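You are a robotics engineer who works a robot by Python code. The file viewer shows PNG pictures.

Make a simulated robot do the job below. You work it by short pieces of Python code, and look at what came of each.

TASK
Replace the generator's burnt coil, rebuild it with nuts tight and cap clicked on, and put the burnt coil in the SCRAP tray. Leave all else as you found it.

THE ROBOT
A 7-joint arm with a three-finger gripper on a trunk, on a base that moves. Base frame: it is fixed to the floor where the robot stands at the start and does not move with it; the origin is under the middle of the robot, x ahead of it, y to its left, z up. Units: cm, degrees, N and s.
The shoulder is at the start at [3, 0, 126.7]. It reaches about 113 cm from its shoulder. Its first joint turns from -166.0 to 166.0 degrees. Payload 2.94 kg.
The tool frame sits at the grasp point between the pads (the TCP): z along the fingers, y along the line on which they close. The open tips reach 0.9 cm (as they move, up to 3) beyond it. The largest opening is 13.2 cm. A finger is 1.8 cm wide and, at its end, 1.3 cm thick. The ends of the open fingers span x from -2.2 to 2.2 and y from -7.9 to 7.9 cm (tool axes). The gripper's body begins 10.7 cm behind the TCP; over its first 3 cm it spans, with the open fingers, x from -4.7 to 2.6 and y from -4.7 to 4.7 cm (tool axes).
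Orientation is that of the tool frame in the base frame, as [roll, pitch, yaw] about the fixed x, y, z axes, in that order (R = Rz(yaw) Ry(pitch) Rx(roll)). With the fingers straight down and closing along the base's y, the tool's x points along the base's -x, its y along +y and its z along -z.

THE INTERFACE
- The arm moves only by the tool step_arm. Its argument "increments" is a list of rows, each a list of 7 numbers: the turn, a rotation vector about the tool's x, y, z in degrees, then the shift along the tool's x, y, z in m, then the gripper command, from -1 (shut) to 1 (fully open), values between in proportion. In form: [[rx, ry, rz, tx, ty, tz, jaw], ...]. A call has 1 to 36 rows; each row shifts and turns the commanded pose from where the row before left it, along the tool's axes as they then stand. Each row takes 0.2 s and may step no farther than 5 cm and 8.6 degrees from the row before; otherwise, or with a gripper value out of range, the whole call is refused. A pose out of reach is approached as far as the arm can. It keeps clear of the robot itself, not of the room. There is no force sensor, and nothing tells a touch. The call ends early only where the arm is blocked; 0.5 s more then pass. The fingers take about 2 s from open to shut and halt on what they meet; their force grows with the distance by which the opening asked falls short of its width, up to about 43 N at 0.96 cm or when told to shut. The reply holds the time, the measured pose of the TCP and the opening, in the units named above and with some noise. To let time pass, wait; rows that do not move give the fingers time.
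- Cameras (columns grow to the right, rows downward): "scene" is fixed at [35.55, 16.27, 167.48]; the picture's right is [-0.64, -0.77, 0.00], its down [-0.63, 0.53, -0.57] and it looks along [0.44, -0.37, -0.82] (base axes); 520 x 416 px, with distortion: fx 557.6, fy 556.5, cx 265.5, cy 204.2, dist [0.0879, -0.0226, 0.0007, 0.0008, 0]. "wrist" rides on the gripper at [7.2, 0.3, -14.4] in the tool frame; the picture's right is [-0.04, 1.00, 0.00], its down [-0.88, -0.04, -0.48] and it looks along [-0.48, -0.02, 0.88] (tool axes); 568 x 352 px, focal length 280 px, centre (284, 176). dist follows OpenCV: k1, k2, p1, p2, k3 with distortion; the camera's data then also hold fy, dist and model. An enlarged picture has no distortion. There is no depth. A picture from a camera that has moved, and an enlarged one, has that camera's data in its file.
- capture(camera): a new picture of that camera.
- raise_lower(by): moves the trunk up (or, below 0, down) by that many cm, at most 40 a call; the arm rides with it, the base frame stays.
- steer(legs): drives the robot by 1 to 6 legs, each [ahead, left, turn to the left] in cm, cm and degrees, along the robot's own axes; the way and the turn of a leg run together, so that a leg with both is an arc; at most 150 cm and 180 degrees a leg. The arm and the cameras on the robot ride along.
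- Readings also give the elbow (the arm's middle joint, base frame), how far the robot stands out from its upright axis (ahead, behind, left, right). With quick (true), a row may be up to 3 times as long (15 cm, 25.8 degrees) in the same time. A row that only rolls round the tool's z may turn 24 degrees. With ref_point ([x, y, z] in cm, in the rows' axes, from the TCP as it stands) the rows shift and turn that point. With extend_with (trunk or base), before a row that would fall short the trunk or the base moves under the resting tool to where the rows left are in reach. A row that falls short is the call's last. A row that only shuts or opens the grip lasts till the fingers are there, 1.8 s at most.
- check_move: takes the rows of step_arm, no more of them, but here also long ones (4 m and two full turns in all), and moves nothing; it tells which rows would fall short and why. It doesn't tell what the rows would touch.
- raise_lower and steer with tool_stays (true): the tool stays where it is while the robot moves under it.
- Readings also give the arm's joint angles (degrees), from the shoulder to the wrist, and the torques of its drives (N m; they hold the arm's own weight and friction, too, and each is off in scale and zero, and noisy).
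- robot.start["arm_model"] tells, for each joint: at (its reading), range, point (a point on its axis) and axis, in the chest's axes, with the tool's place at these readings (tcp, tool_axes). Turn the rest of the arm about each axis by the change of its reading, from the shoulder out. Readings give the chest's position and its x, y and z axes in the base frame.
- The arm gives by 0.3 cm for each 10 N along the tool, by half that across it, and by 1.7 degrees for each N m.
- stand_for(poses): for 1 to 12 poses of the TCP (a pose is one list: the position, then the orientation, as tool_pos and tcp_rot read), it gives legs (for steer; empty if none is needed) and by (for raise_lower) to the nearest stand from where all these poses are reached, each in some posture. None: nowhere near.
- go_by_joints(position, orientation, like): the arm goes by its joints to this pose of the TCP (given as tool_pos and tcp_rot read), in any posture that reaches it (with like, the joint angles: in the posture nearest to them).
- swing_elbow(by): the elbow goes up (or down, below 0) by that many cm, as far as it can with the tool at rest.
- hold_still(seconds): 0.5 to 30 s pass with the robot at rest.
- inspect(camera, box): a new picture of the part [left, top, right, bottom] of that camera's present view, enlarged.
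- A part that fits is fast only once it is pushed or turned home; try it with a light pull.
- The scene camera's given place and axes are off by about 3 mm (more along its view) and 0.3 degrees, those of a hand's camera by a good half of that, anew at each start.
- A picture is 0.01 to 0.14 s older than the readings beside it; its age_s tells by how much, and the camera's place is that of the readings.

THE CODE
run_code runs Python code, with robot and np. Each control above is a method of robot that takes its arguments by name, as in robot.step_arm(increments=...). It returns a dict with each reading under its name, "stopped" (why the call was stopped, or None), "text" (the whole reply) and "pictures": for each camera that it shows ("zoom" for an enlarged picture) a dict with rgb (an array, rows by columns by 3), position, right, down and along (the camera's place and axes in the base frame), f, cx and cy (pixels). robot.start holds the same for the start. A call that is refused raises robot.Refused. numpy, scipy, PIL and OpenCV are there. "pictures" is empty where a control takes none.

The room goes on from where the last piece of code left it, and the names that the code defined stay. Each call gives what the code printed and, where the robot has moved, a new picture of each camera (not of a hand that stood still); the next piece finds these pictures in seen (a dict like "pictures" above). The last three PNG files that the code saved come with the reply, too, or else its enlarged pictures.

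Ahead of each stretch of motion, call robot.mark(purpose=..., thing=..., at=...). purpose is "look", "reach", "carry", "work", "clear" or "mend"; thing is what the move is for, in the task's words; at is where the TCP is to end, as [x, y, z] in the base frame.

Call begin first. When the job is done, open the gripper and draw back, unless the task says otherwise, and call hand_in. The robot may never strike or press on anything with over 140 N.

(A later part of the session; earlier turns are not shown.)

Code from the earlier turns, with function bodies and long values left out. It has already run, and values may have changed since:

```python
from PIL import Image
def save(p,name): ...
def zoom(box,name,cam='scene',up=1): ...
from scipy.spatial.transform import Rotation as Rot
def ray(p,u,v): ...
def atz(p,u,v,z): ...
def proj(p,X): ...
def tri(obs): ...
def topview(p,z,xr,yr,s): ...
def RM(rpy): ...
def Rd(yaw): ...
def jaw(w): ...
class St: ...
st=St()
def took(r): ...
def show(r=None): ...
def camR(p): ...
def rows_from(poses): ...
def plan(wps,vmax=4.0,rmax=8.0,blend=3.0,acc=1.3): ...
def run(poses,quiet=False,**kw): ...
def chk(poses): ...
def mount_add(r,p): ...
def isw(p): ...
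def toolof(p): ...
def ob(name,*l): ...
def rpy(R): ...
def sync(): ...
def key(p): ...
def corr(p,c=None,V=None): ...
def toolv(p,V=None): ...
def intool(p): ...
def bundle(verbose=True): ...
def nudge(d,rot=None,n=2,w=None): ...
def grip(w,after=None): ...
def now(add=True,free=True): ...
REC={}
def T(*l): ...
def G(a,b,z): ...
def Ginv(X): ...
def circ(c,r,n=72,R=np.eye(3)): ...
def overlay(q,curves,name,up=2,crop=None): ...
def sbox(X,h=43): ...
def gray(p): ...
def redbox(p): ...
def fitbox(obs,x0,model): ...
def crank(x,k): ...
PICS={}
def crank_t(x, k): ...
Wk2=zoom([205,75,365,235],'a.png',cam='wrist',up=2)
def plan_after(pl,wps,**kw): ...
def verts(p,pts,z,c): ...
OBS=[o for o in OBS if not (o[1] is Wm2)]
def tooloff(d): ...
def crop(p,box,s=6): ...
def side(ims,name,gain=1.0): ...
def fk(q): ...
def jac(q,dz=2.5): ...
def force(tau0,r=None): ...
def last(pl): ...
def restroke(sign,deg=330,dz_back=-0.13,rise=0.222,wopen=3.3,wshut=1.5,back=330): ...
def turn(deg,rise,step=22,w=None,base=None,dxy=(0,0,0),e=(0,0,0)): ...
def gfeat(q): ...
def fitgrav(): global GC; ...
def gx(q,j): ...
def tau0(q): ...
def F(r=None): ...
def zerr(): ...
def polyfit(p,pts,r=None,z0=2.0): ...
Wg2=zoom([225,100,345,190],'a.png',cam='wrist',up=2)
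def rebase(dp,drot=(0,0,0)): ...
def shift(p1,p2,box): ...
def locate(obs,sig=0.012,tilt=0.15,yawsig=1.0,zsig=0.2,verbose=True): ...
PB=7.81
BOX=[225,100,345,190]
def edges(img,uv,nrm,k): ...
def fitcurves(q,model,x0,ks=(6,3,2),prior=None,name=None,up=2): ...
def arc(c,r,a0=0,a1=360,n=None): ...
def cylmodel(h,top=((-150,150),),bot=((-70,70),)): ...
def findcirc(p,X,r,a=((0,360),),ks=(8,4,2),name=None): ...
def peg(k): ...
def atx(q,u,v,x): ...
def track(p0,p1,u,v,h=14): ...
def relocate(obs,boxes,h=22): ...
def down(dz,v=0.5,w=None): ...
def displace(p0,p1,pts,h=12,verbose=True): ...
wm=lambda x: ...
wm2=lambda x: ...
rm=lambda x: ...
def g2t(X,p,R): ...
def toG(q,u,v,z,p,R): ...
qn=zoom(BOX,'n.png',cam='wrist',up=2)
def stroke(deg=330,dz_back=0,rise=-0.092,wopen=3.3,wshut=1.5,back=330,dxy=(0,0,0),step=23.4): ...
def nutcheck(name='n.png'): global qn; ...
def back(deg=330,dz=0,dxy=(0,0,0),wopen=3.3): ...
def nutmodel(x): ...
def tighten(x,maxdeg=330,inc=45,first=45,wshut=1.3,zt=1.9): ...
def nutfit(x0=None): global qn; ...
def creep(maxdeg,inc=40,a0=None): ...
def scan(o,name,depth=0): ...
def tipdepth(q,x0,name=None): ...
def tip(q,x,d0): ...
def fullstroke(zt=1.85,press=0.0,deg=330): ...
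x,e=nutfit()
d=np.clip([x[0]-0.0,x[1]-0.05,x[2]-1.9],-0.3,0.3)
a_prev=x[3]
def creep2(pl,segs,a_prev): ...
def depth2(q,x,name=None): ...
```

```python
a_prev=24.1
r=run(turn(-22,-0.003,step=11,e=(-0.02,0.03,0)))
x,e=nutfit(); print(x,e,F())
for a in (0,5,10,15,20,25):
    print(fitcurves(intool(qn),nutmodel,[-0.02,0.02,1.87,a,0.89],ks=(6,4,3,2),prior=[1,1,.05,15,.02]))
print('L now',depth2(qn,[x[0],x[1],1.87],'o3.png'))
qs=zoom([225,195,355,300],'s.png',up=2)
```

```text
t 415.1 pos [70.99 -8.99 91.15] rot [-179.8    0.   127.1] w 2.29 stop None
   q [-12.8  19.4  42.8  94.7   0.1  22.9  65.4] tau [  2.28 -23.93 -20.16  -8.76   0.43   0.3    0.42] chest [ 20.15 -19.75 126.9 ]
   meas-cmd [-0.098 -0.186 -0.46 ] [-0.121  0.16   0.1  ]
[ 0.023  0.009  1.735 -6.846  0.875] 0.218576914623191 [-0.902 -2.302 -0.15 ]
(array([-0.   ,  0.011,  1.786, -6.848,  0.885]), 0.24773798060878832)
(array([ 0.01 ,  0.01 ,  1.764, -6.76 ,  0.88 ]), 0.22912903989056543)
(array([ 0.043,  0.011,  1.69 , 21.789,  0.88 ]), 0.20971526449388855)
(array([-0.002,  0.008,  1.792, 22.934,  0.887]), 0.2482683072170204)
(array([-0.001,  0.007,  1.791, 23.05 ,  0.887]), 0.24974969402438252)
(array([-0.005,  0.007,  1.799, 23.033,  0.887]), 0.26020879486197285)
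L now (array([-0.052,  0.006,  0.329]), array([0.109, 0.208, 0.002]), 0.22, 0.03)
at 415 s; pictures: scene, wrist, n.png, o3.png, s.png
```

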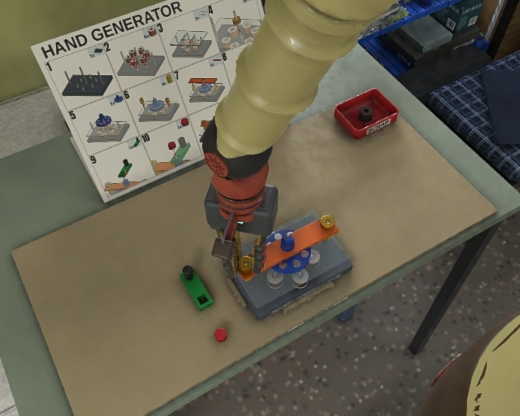

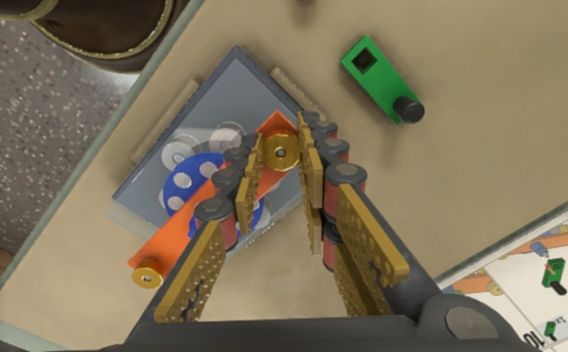

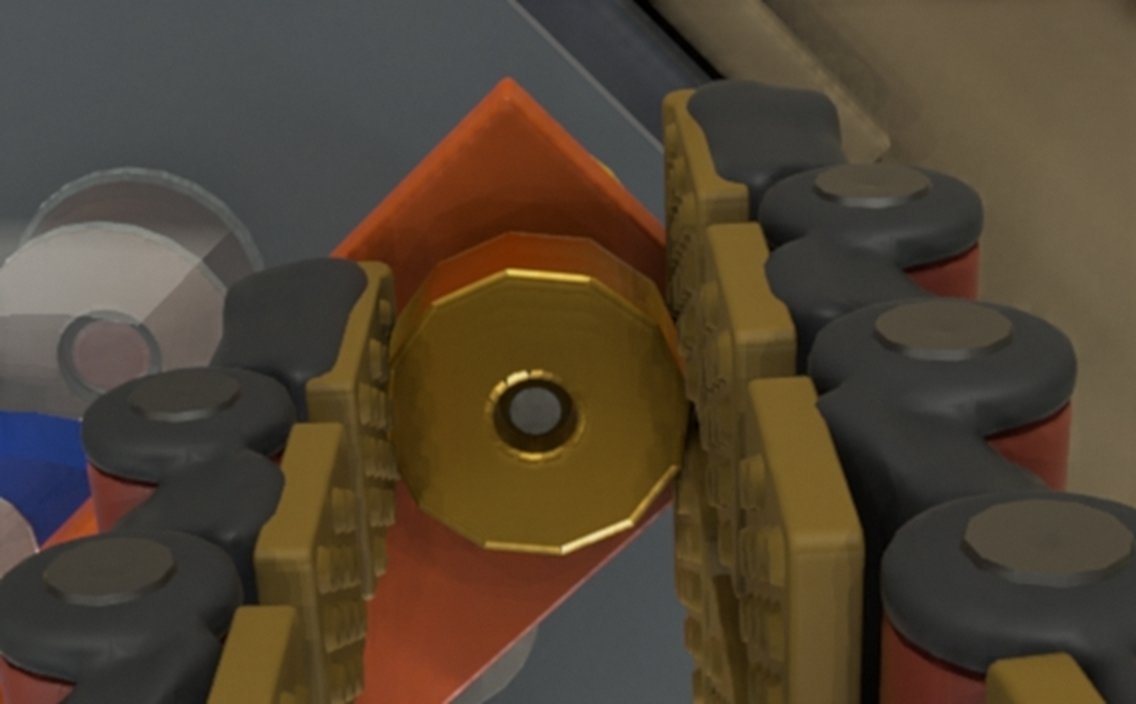

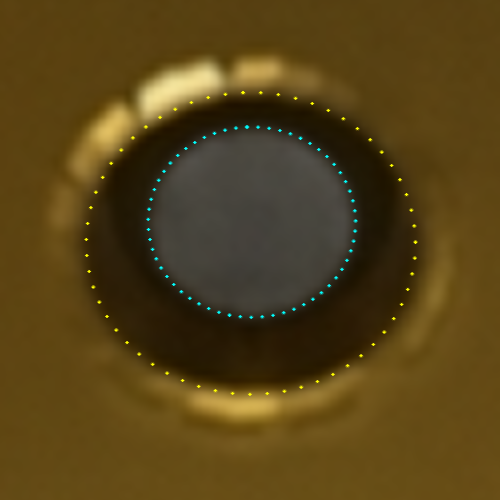

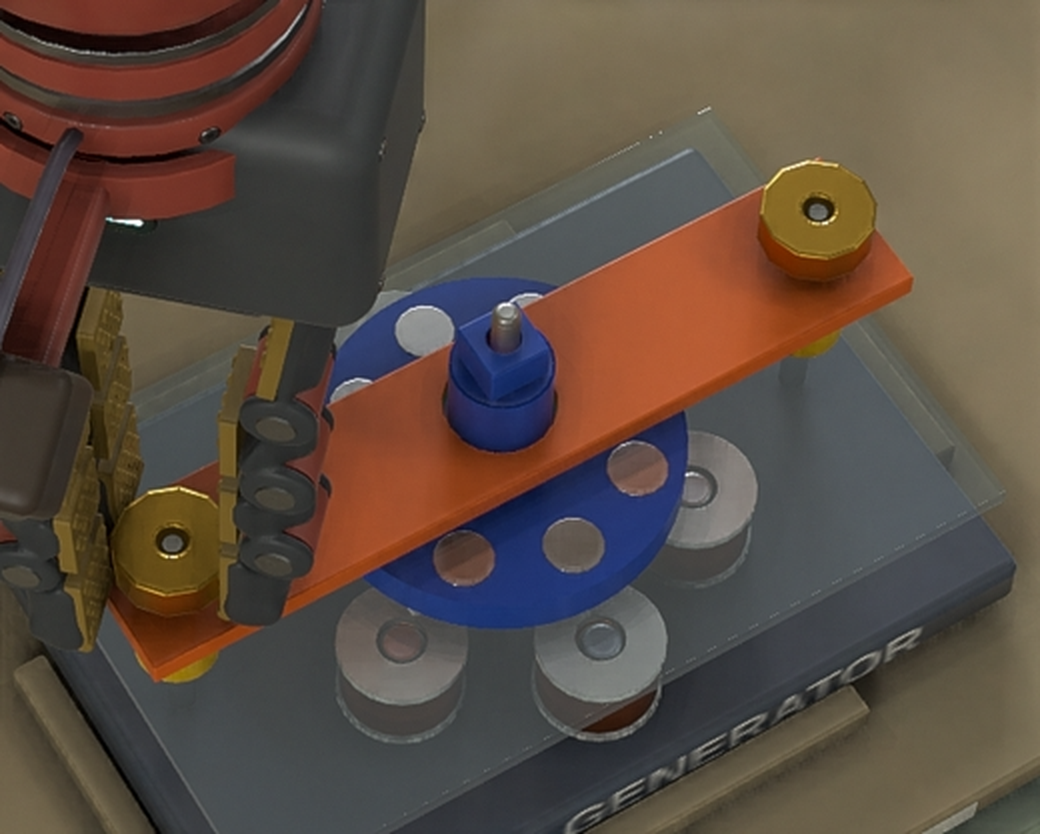

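```python
for nm in ('S1','S2','S3','S4','S5'):
    pass
zoom([195,5,285,95],'p.png',up=2)
ims=[globals()[k] for k in ('S1','S2','S3','S4','S5','ST')]
Image.fromarray(np.vstack([np.hstack([np.asarray(i['rgb']).astype(np.uint8) for i in ims[:3]]),np.hstack([np.asarray(i['rgb']).astype(np.uint8) for i in ims[3:]])])).save('cmp.png')
```

```text
at 415 s; pictures: p.png, cmp.png
```

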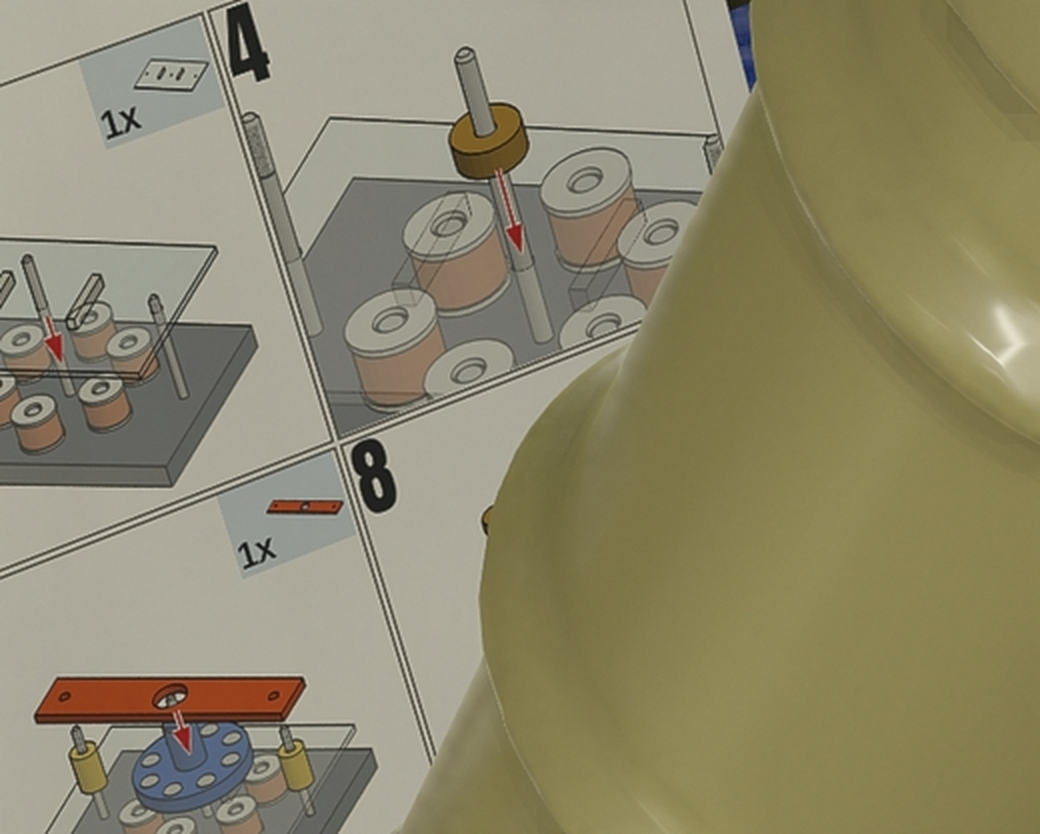

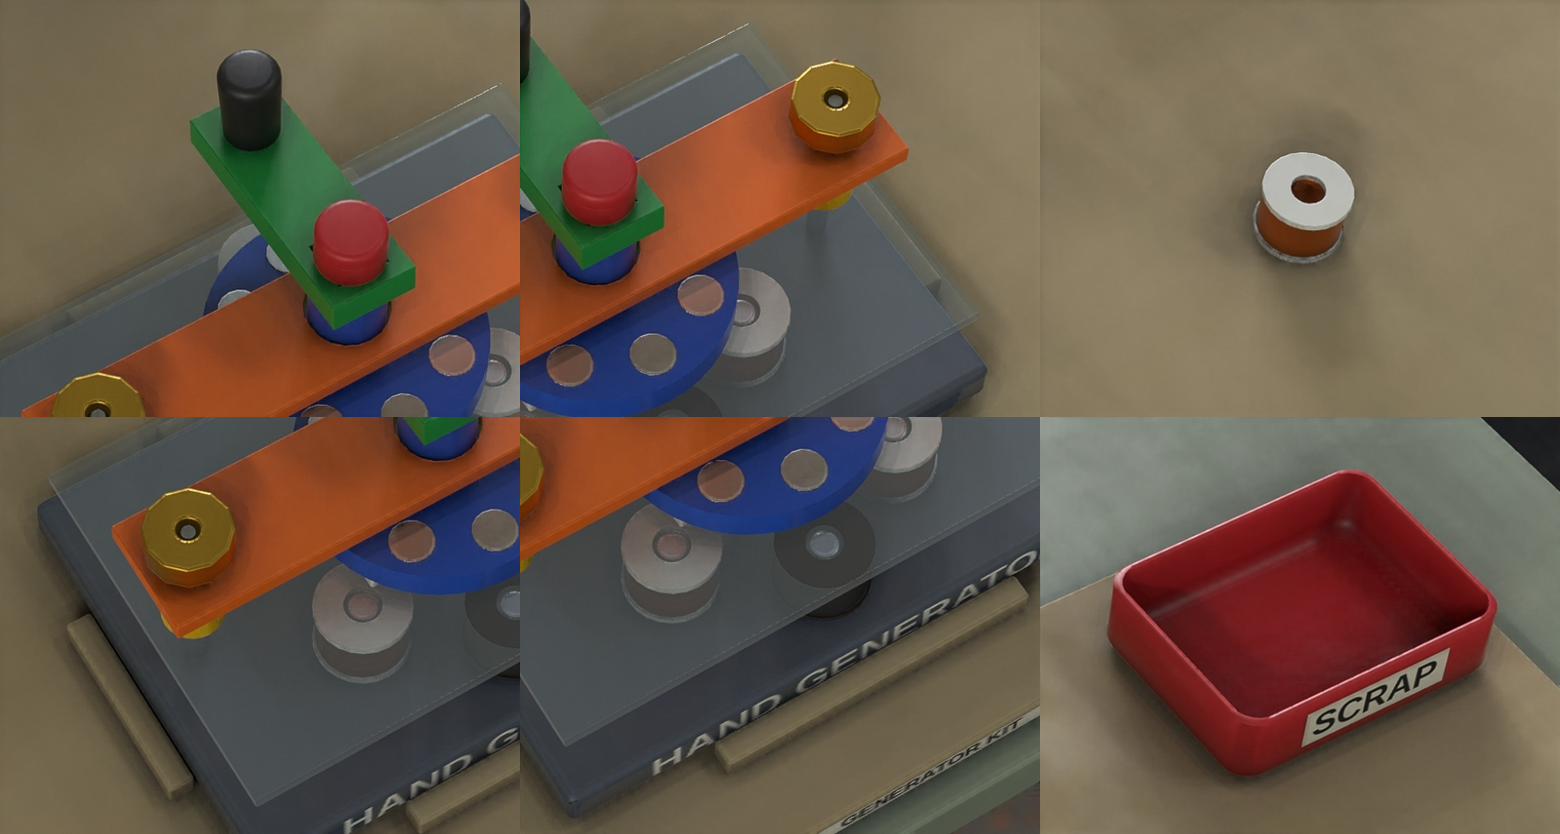

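```python
def nutang(z0=1.85):
    global qn
    qn=zoom(BOX,'n.png',cam='wrist',up=2); best=None
    for a in (3,9,15,21,27):
        x,e=fitcurves(intool(qn),nutmodel,[0.0,0.04,z0,a,0.89],ks=(8,4,3,2),prior=[1,1,.05,15,.02])
        if best is None or e<best[1]: best=(x,e)
    return best
a_prev=23.0
for dg in (22,22,22):
    r=run(turn(-dg,-0.003,step=11,e=(-0.02,0.02,0)),quiet=True)
    x,e=nutang(); slip=((a_prev-x[3]+5)%30-5); a_prev=x[3]
    t7=r['joint torques'][6]; ye=Rot.from_matrix(st.R@st.cR.T).as_rotvec(degrees=True)[2]
    print('tau7',t7,'w',r['gripper_width'],'yaw err',round(ye,2),'F',F(r),'nut',x,round(e,2),'slip',round(slip,1),'depth',depth2(qn,x)[1][0])
    if slip>9 or t7>0.68: break
qs=zoom([225,195,355,300],'s.png',up=2)
```

```text
tau7 0.57 w 2.32 yaw err 0.7 F [ 0.614 -1.097 -0.488] nut [ 0.001  0.007  1.77  -7.788  0.885] 0.16 slip 0.8 depth 0.108
tau7 0.66 w 2.32 yaw err 0.6 F [ 0.591 -1.584 -1.2  ] nut [ 0.002  0.006  1.769 20.684  0.886] 0.19 slip 1.5 depth 0.108
tau7 0.1 w 2.32 yaw err 0.1 F [-0.036  3.146 -0.824] nut [ 0.032  0.032  1.98  15.146  0.89 ] 0.19 slip 5.5 depth 0.107
at 418 s; pictures: scene, wrist, n.png, s.png
```

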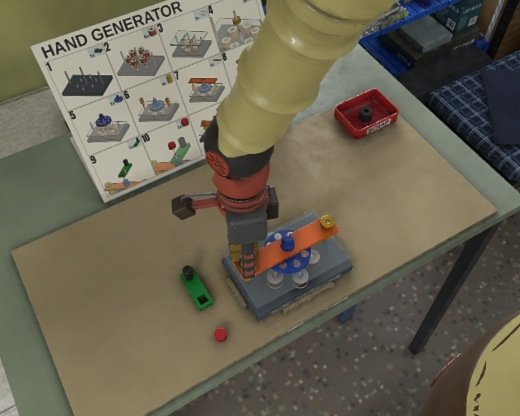

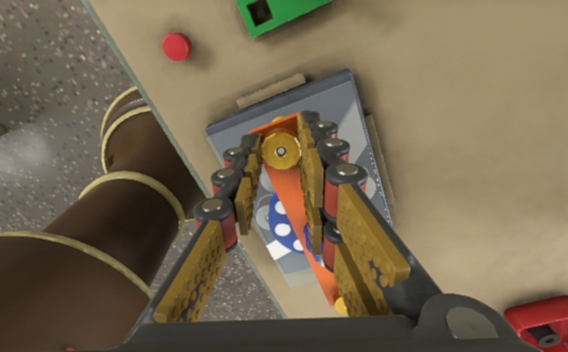

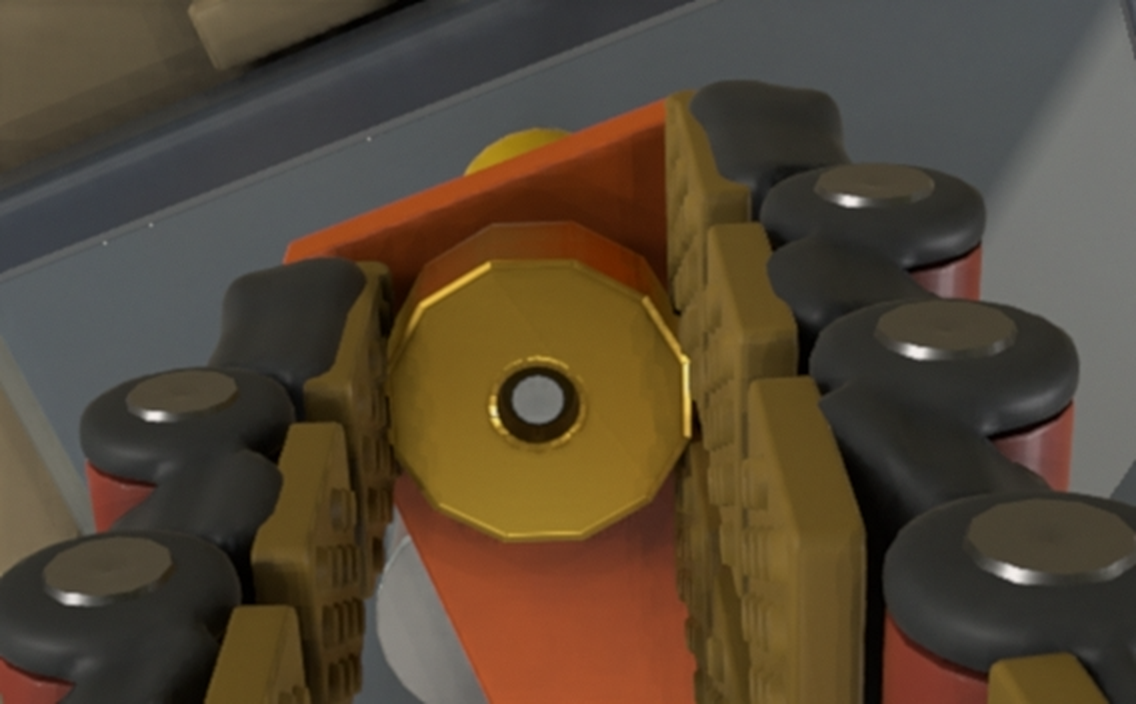

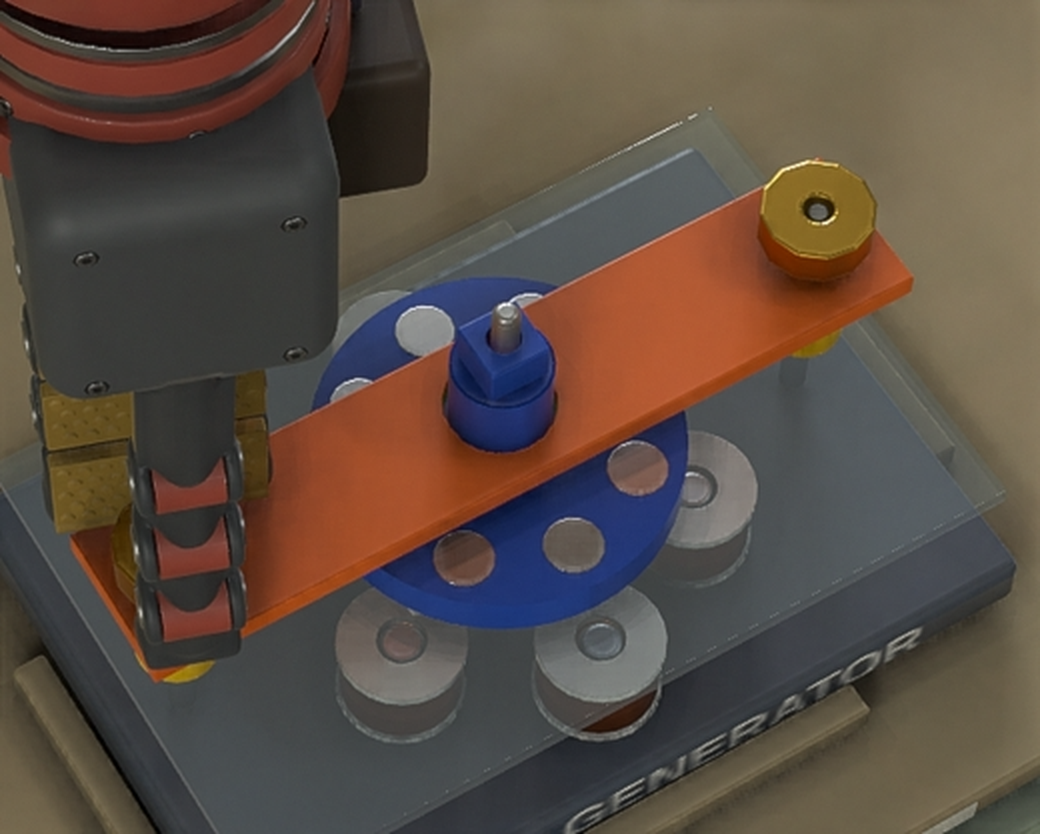

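```python
r=run(turn(-10,0,step=6,e=(0.02,0.03,0)),quiet=True)
x,e=nutang(1.95); slip=((a_prev-x[3]+5)%30-5); a_prev=x[3]
t7=r['joint torques'][6]; ye=Rot.from_matrix(st.R@st.cR.T).as_rotvec(degrees=True)[2]
print('tau7',t7,'w',r['gripper_width'],'yaw err',round(ye,2),'F',F(r),'nut',x,round(e,2),'slip',round(slip,1),'depth',depth2(qn,x)[1][0])
```

```text
tau7 0.38 w 2.32 yaw err 0.4 F [-1.004  0.355 -1.072] nut [0.05  0.078 2.023 6.663 0.898] 0.19 slip 8.5 depth 0.107
at 419 s; pictures: scene, wrist, n.png
```

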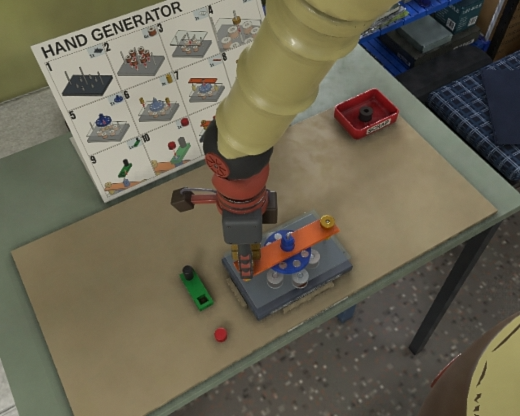

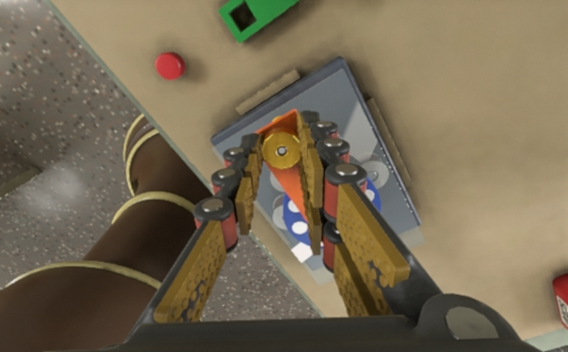

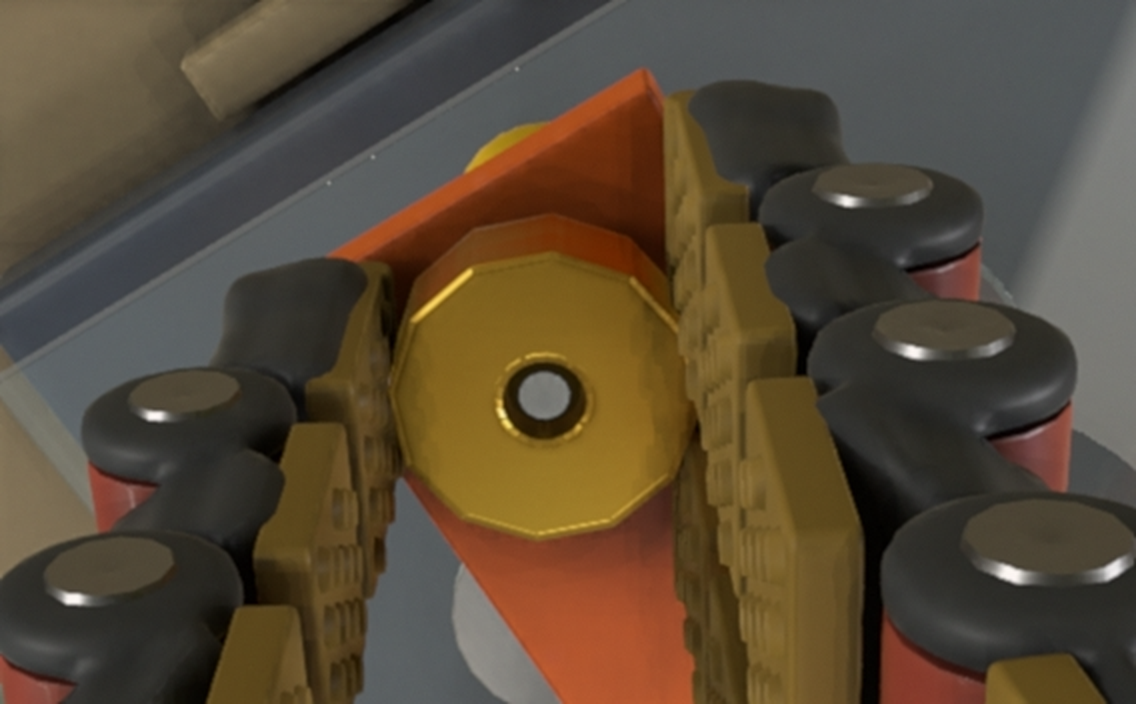

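```python
robot.mark(purpose="clear", thing="left brass nut", at=list(map(float,st.cp+[0,0,4.5])))
r=run(grip(3.6))
x,e=nutang(1.95); print(x,e,depth2(qn,x)); PICS['nutL_back']=qn
off=st.p-st.cp; print(off)
robot.mark(purpose="reach", thing="right brass nut", at=list(map(float,G(0.05,-PB+0.05,91.25))))
RN=Rd(161.1); pt=G(0.15,-PB+0.15,91.75)
pl=plan([dict(p=np.r_[st.cp[:2],96.0],R=st.cR@Rot.from_rotvec([0,0,-20],degrees=True).as_matrix(),w=3.8,b=1.5),dict(p=np.r_[pt[:2],96.0],R=RN@Rot.from_rotvec([0,0,12],degrees=True).as_matrix(),w=3.8,b=1.5),dict(p=np.r_[pt[:2],93.2],R=RN,w=3.8,b=0.3),dict(p=pt,R=RN,w=3.8,v=1.0)],rmax=8.5)
print(len(pl)); r=run(pl); now()
x,e=nutfit(); print(x,e,depth2(qn,x))
```

```text
t 419.8 pos [70.86 -8.91 91.21] rot [-179.9    0.3   50.8] w 3.58 stop None
   q [-12.8  19.3  42.9  94.8  -0.2  22.8 142.1] tau [  1.35 -23.15 -18.15  -7.19   0.16   0.75   0.27] chest [ 20.1  -19.74 126.8 ]
   meas-cmd [-0.248 -0.135 -0.391] [-0.17   0.267 -0.2  ]
[0.078 0.05  1.839 5.139 0.896] 0.08395626565921799 (array([0.063, 0.051, 0.327]), array([ 0.104,  0.21 , -0.001]), 0.01, 0.01)
[-0.248 -0.135 -0.391]
17
t 423.8 pos [ 68.3  -24.63  91.39] rot [179.9   0.1 161. ] w 3.79 stop None
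   q [ 5.9 15.4 45.  99.6  0.4 19.7 12.8] tau [  1.55 -21.69 -17.78  -6.72   0.33   0.63   0.25] chest [ 20.1  -19.89 126.88]
   meas-cmd [-0.122 -0.332 -0.36 ] [ 0.062 -0.127 -0.1  ]
   tool [ 68.288 -24.589  91.283] err [-0.134 -0.29  -0.467] rot err [ 0.084 -0.056 -0.244]
[ 0.121  0.168  2.03  15.779  0.88 ] 0.26443117011695516 (array([0.102, 0.161, 0.33 ]), array([ 0.116,  0.208, -0.004]), 0.24, 0.01)
at 424 s; pictures: scene, wrist, n.png
```

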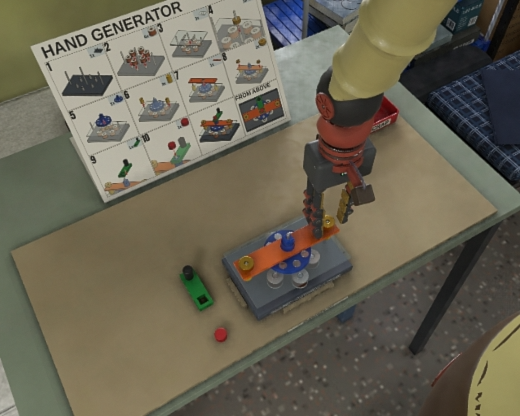

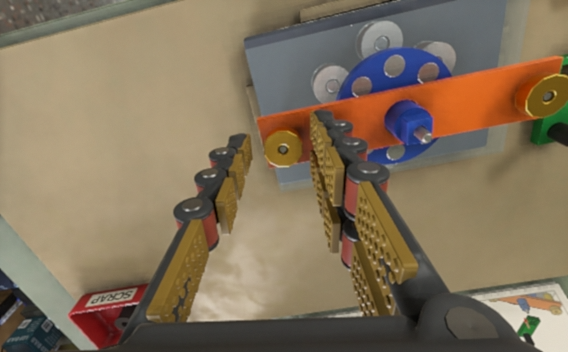

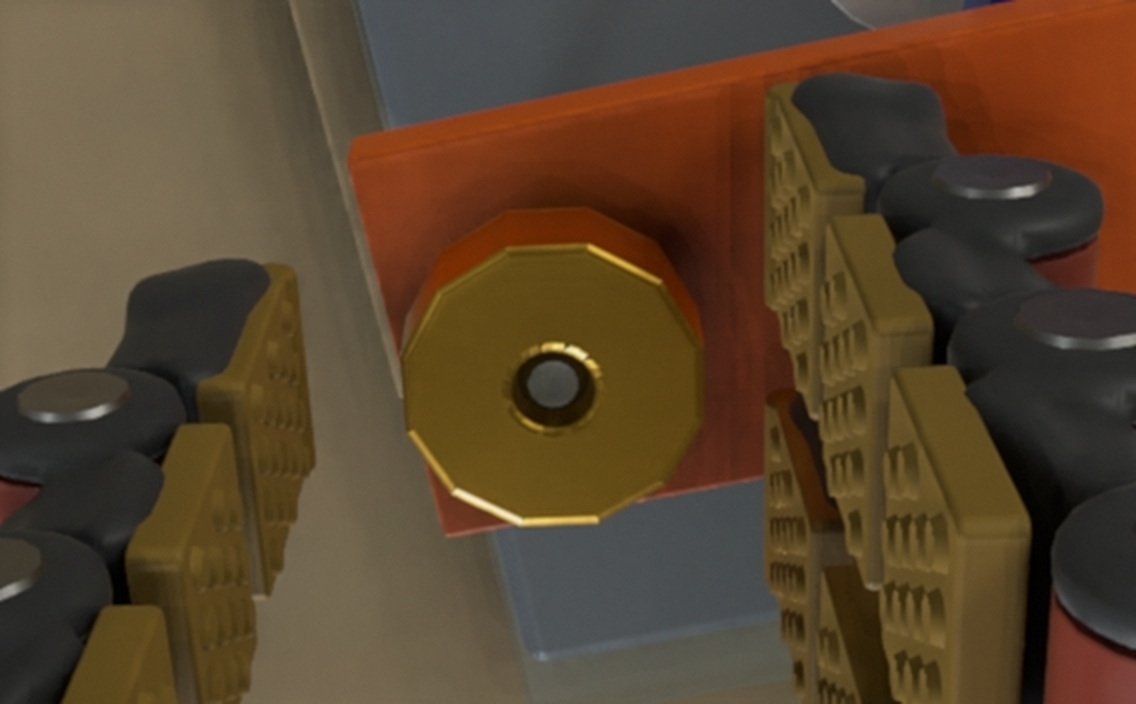

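```python
robot.mark(purpose="work", thing="right brass nut", at=list(map(float,G(0.05,-PB+0.05,91.25))))
pl=grip(1.3,nudge([0.10,0.11,0.13],n=1)); a_prev=15.5
for dg in (22,22,22,22,22,22):
    pl+=turn(-dg,-0.002,step=11,base=last(pl) if pl else None,e=(0.0,0.05,0))
    r=run(pl,quiet=True); pl=[]
    x,e=nutang(1.9); slip=((a_prev-x[3]+5)%30-5); a_prev=x[3]
    t7=r['joint torques'][6]; ye=Rot.from_matrix(st.R@st.cR.T).as_rotvec(degrees=True)[2]
    print('tau7',t7,'w',r['gripper_width'],'yaw err',round(ye,2),'F',F(r),'nut',x,round(e,2),'slip',round(slip,1),'depth',depth2(qn,x)[1][0])
    if slip>14 or t7>0.62: break
qs=zoom([225,195,355,300],'s.png',up=2)
```

```text
tau7 0.28 w 2.35 yaw err 0.3 F [ 2.093 -1.444 -1.057] nut [-0.206  0.018  2.215 -4.978  0.889] 0.21 slip 20.5 depth 0.12
at 426 s; pictures: scene, wrist, n.png, s.png
```

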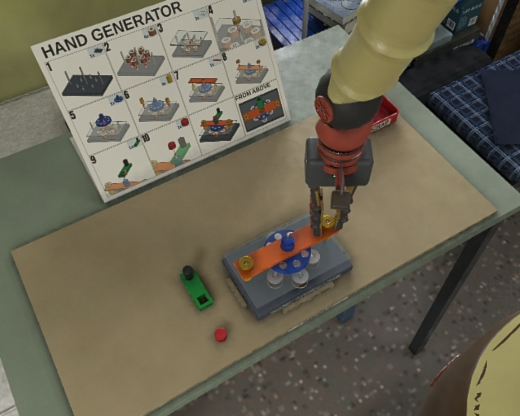

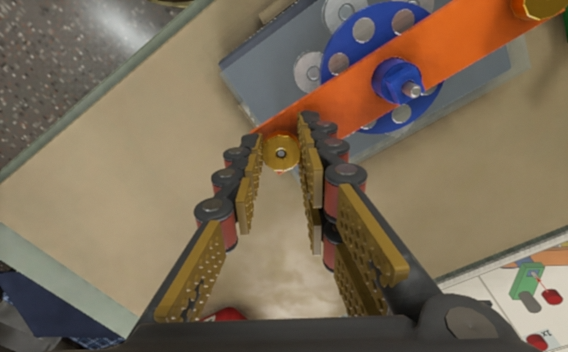

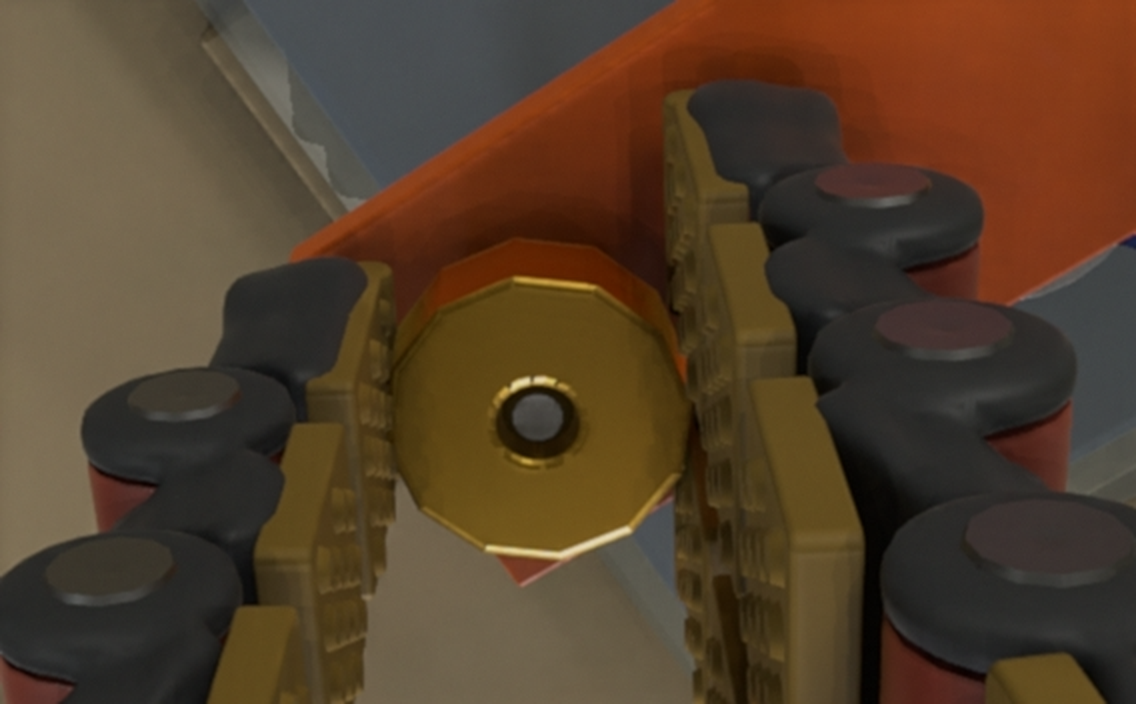

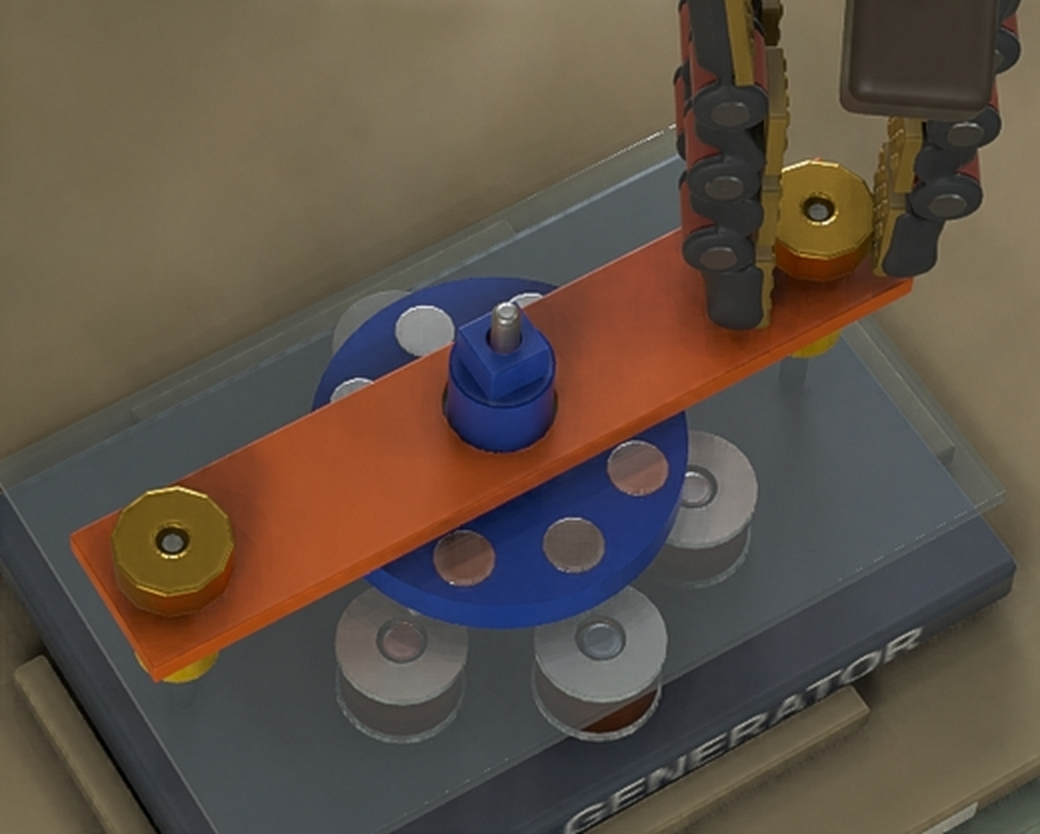

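```python
a_prev=25.0
for dg in (15,15,15,15):
    r=run(turn(-dg,-0.001,step=8,e=(-0.05,0.02,0)),quiet=True)
    x,e=nutang(1.85); slip=((a_prev-x[3]+5)%30-5); a_prev=x[3]
    t7=r['joint torques'][6]; ye=Rot.from_matrix(st.R@st.cR.T).as_rotvec(degrees=True)[2]
    print('tau7',t7,'w',r['gripper_width'],'yaw err',round(ye,2),'F',F(r),'nut',x,round(e,2),'slip',round(slip,1),'depth',depth2(qn,x)[1][0])
    if slip>5 or t7>0.6: break
qs=zoom([225,195,355,300],'s.png',up=2)
```

```text
tau7 0.75 w 2.35 yaw err 0.7 F [ 0.632 -1.191  2.856] nut [-0.1    0.008  1.884 21.659  0.887] 0.16 slip 3.3 depth 0.108
at 427 s; pictures: scene, wrist, n.png, s.png
```

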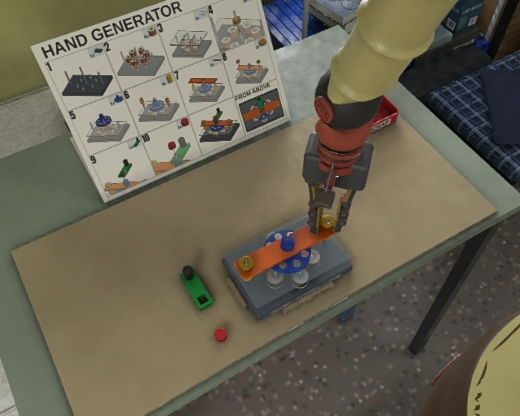

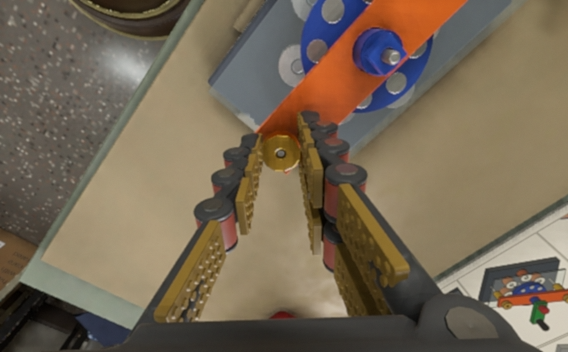

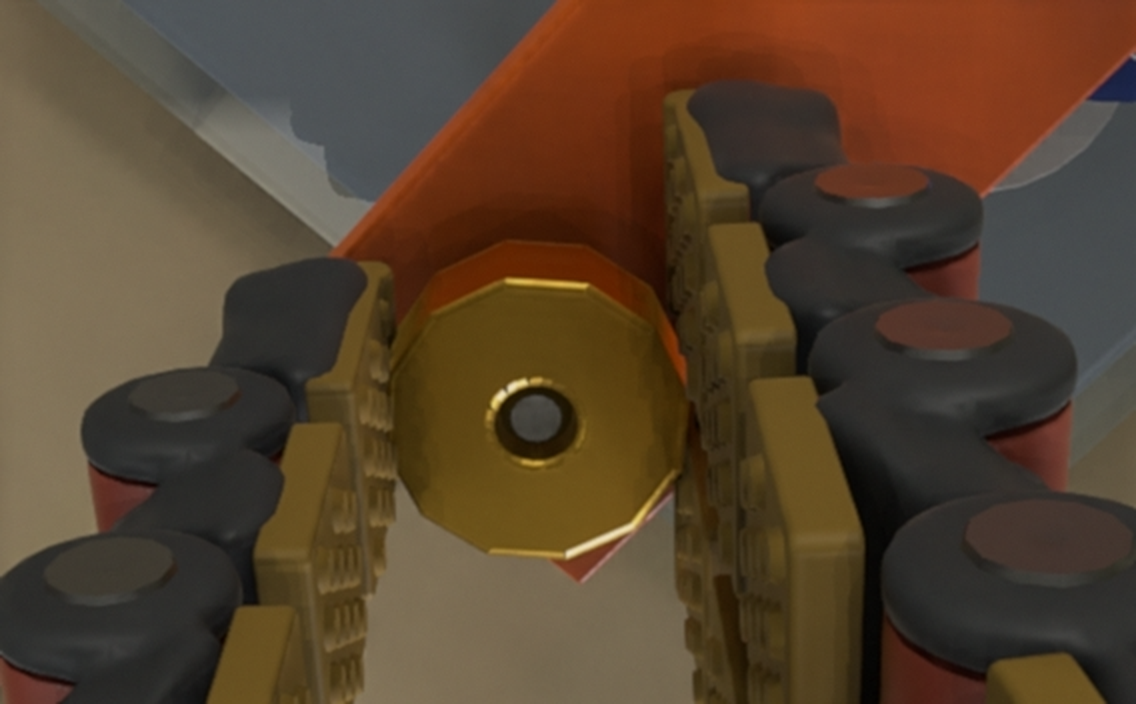

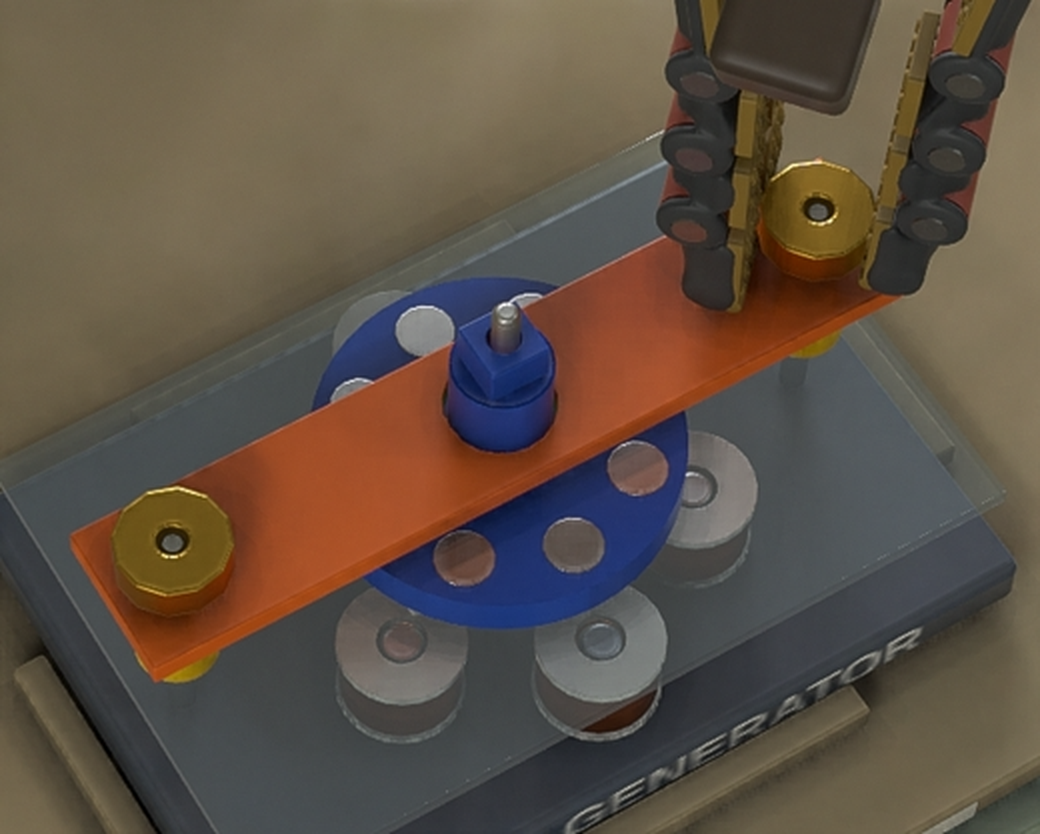

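```python
robot.mark(purpose="clear", thing="right brass nut", at=list(map(float,st.p+[0,0,4.5])))
r=run(grip(3.6)); now()
x,e=nutang(1.9); print(x,e,depth2(qn,x))
qh=zoom([335,10,425,85],'h.png',cam='wrist',up=2); PICS['hub2']=qh
qs=zoom(sbox(G(0,0,90),h=20),'s.png',up=2)
side([PICS['crank_dn']['rgb'],PICS['crank_rel']['rgb'],Wk2['rgb']],'cmp.png')
```

```text
t 428.0 pos [ 68.25 -24.37  91.16] rot [180.    0.1 124. ] w 3.61 stop None
   q [ 5.5 15.4 45.2 99.7 -0.2 19.4 50.7] tau [  1.02 -21.34 -18.45  -6.77   0.04   0.7    0.27] chest [ 20.05 -19.92 126.72]
   meas-cmd [-0.103 -0.23  -0.457] [-0.083 -0.056 -0.1  ]
   tool [ 68.208 -24.383  91.206] err [-0.145 -0.243 -0.411] rot err [-0.142 -0.012 -0.154]
[-0.029  0.117  1.875 -8.754  0.887] 0.1884119321418984 (array([-0.05 ,  0.116,  0.328]), array([ 0.106,  0.208, -0.003]), 0.23, 0.02)
at 428 s; pictures: scene, wrist, h.png, s.png, cmp.png
```

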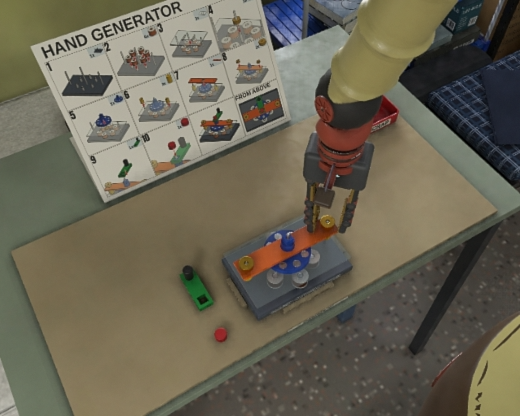

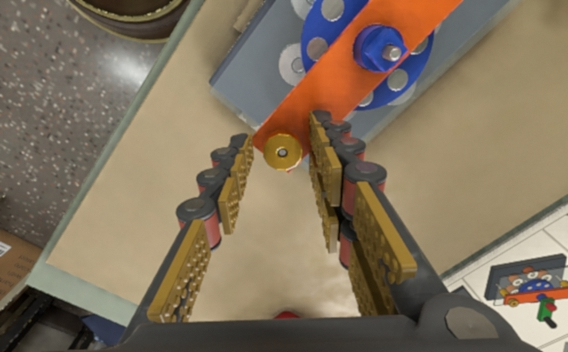

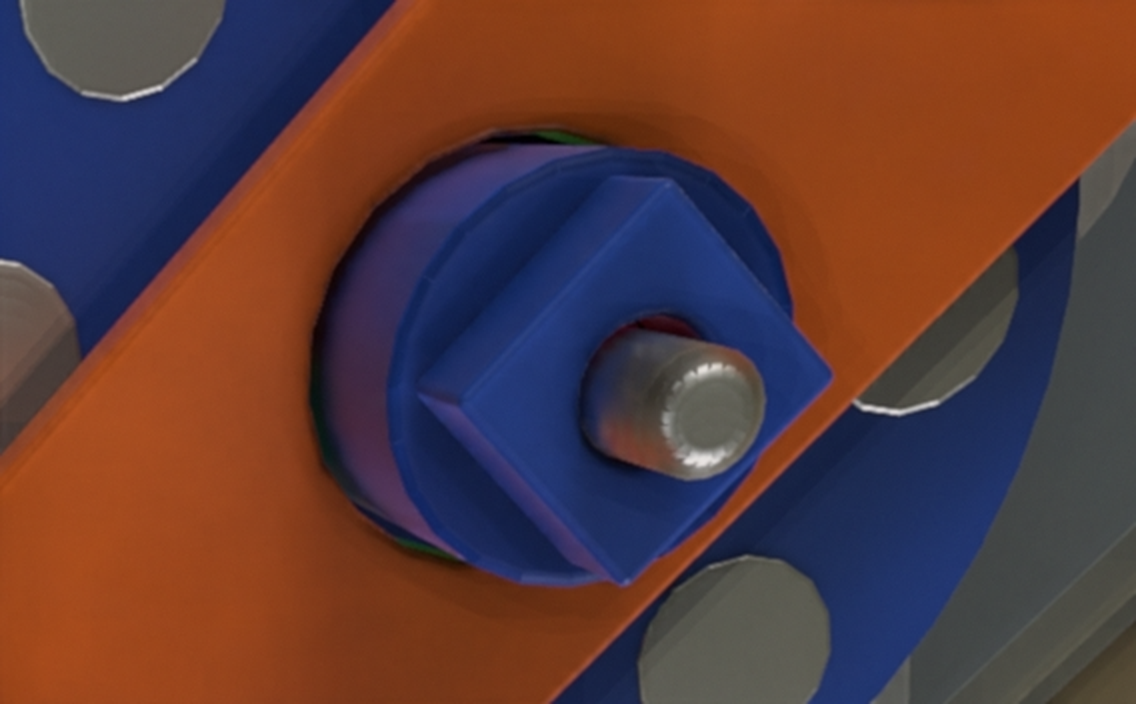

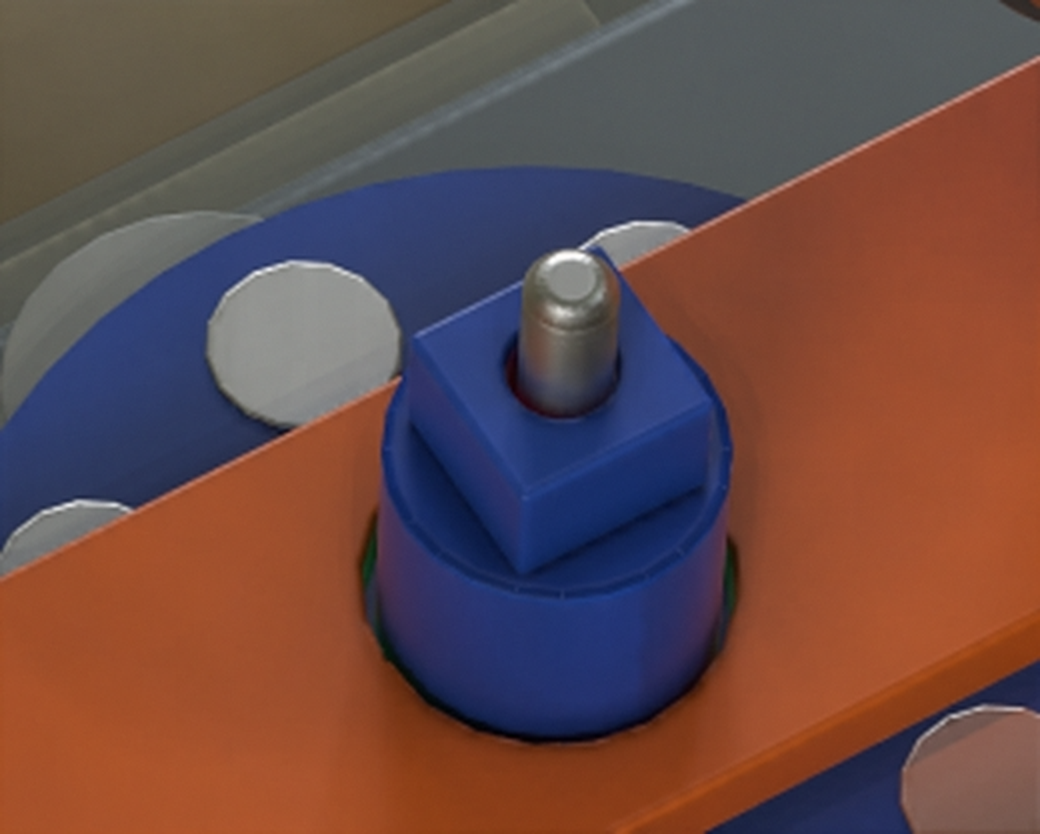

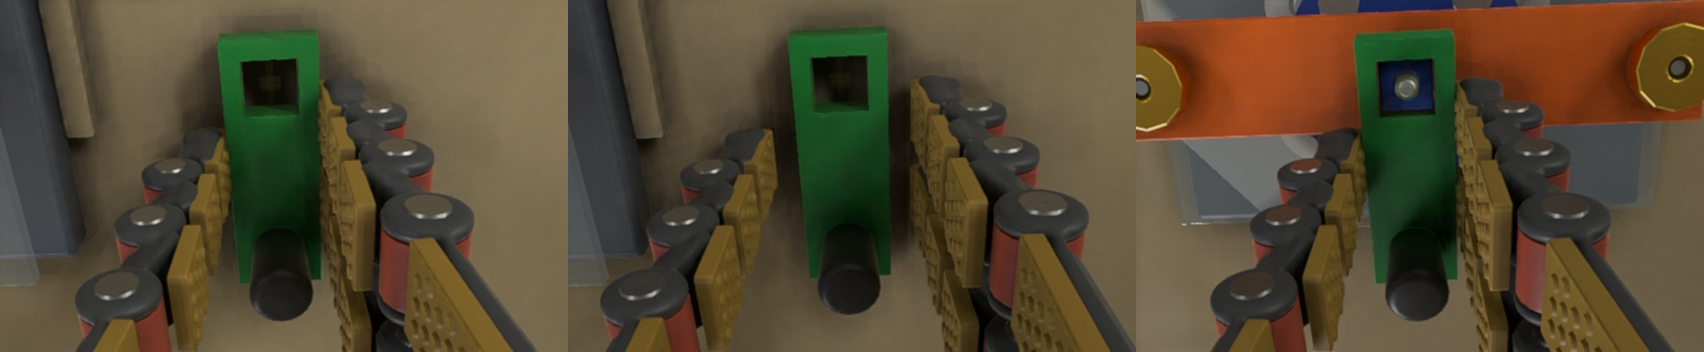

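```python
qc=corr(qh)
Pc=np.array([Ginv(atz(qc,u/2,v/2,90.55)) for u,v in [(668,180),(833,376),(627,584),(463,404)]]); print(Pc)
ed=np.roll(Pc,-1,0)-Pc; print(np.linalg.norm(ed,axis=1),(np.degrees(np.arctan2(ed[:,1],ed[:,0]))+45)%90-45, Pc.mean(0))
REC['nutR_back2']=(st.cp.copy(),st.cR.copy())
st.cp=st.cp+np.array([-0.05,-0.18,-0.33])
pc,Rc=REC['crank_off']
robot.mark(purpose="reach", thing="green crank", at=list(map(float,pc)))
pl=plan([dict(p=np.r_[st.cp[:2],96.2],R=st.cR,w=3.8,b=1.8),dict(p=np.r_[pc[:2],95.5],R=Rc,w=4.2,b=3.5),dict(p=np.r_[pc[:2],88.0],R=Rc,w=4.2,b=0.5),dict(p=np.r_[pc[:2],84.25],R=Rc,w=4.2,v=1.4)],rmax=8.5)
r=run(pl); now()
q=zoom([205,75,365,235],'a.png',cam='wrist',up=2)
side([PICS['crank_dn']['rgb'],PICS['crank_rel']['rgb'],q['rgb']],'cmp.png')
```

```text
[[-0.588  0.786 90.55 ]
 [ 0.766  0.775 90.55 ]
 [ 0.761 -0.572 90.55 ]
 [-0.578 -0.562 90.55 ]]
[1.354 1.347 1.339 1.348] [-0.49  -0.219 -0.432  0.43 ] [ 0.09   0.107 90.55 ]
t 431.2 pos [75.8  -2.09 84.09] rot [-179.9    0.   170.7] w 4.22 stop None
   q [-18.4  33.6  41.1  81.5   0.   23.5  27.9] tau [  2.04 -28.98 -19.17  -7.87   0.3    0.63   0.17] chest [ 20.24 -19.74 126.86]
   meas-cmd [-0.147  0.027 -0.16 ] [-0.099  0.016 -0.093]
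   tool [75.869 -2.4   84.133] err [-0.077 -0.283 -0.117] rot err [-0.096 -0.005 -0.245]
at 431 s; pictures: scene, wrist, a.png, cmp.png
```

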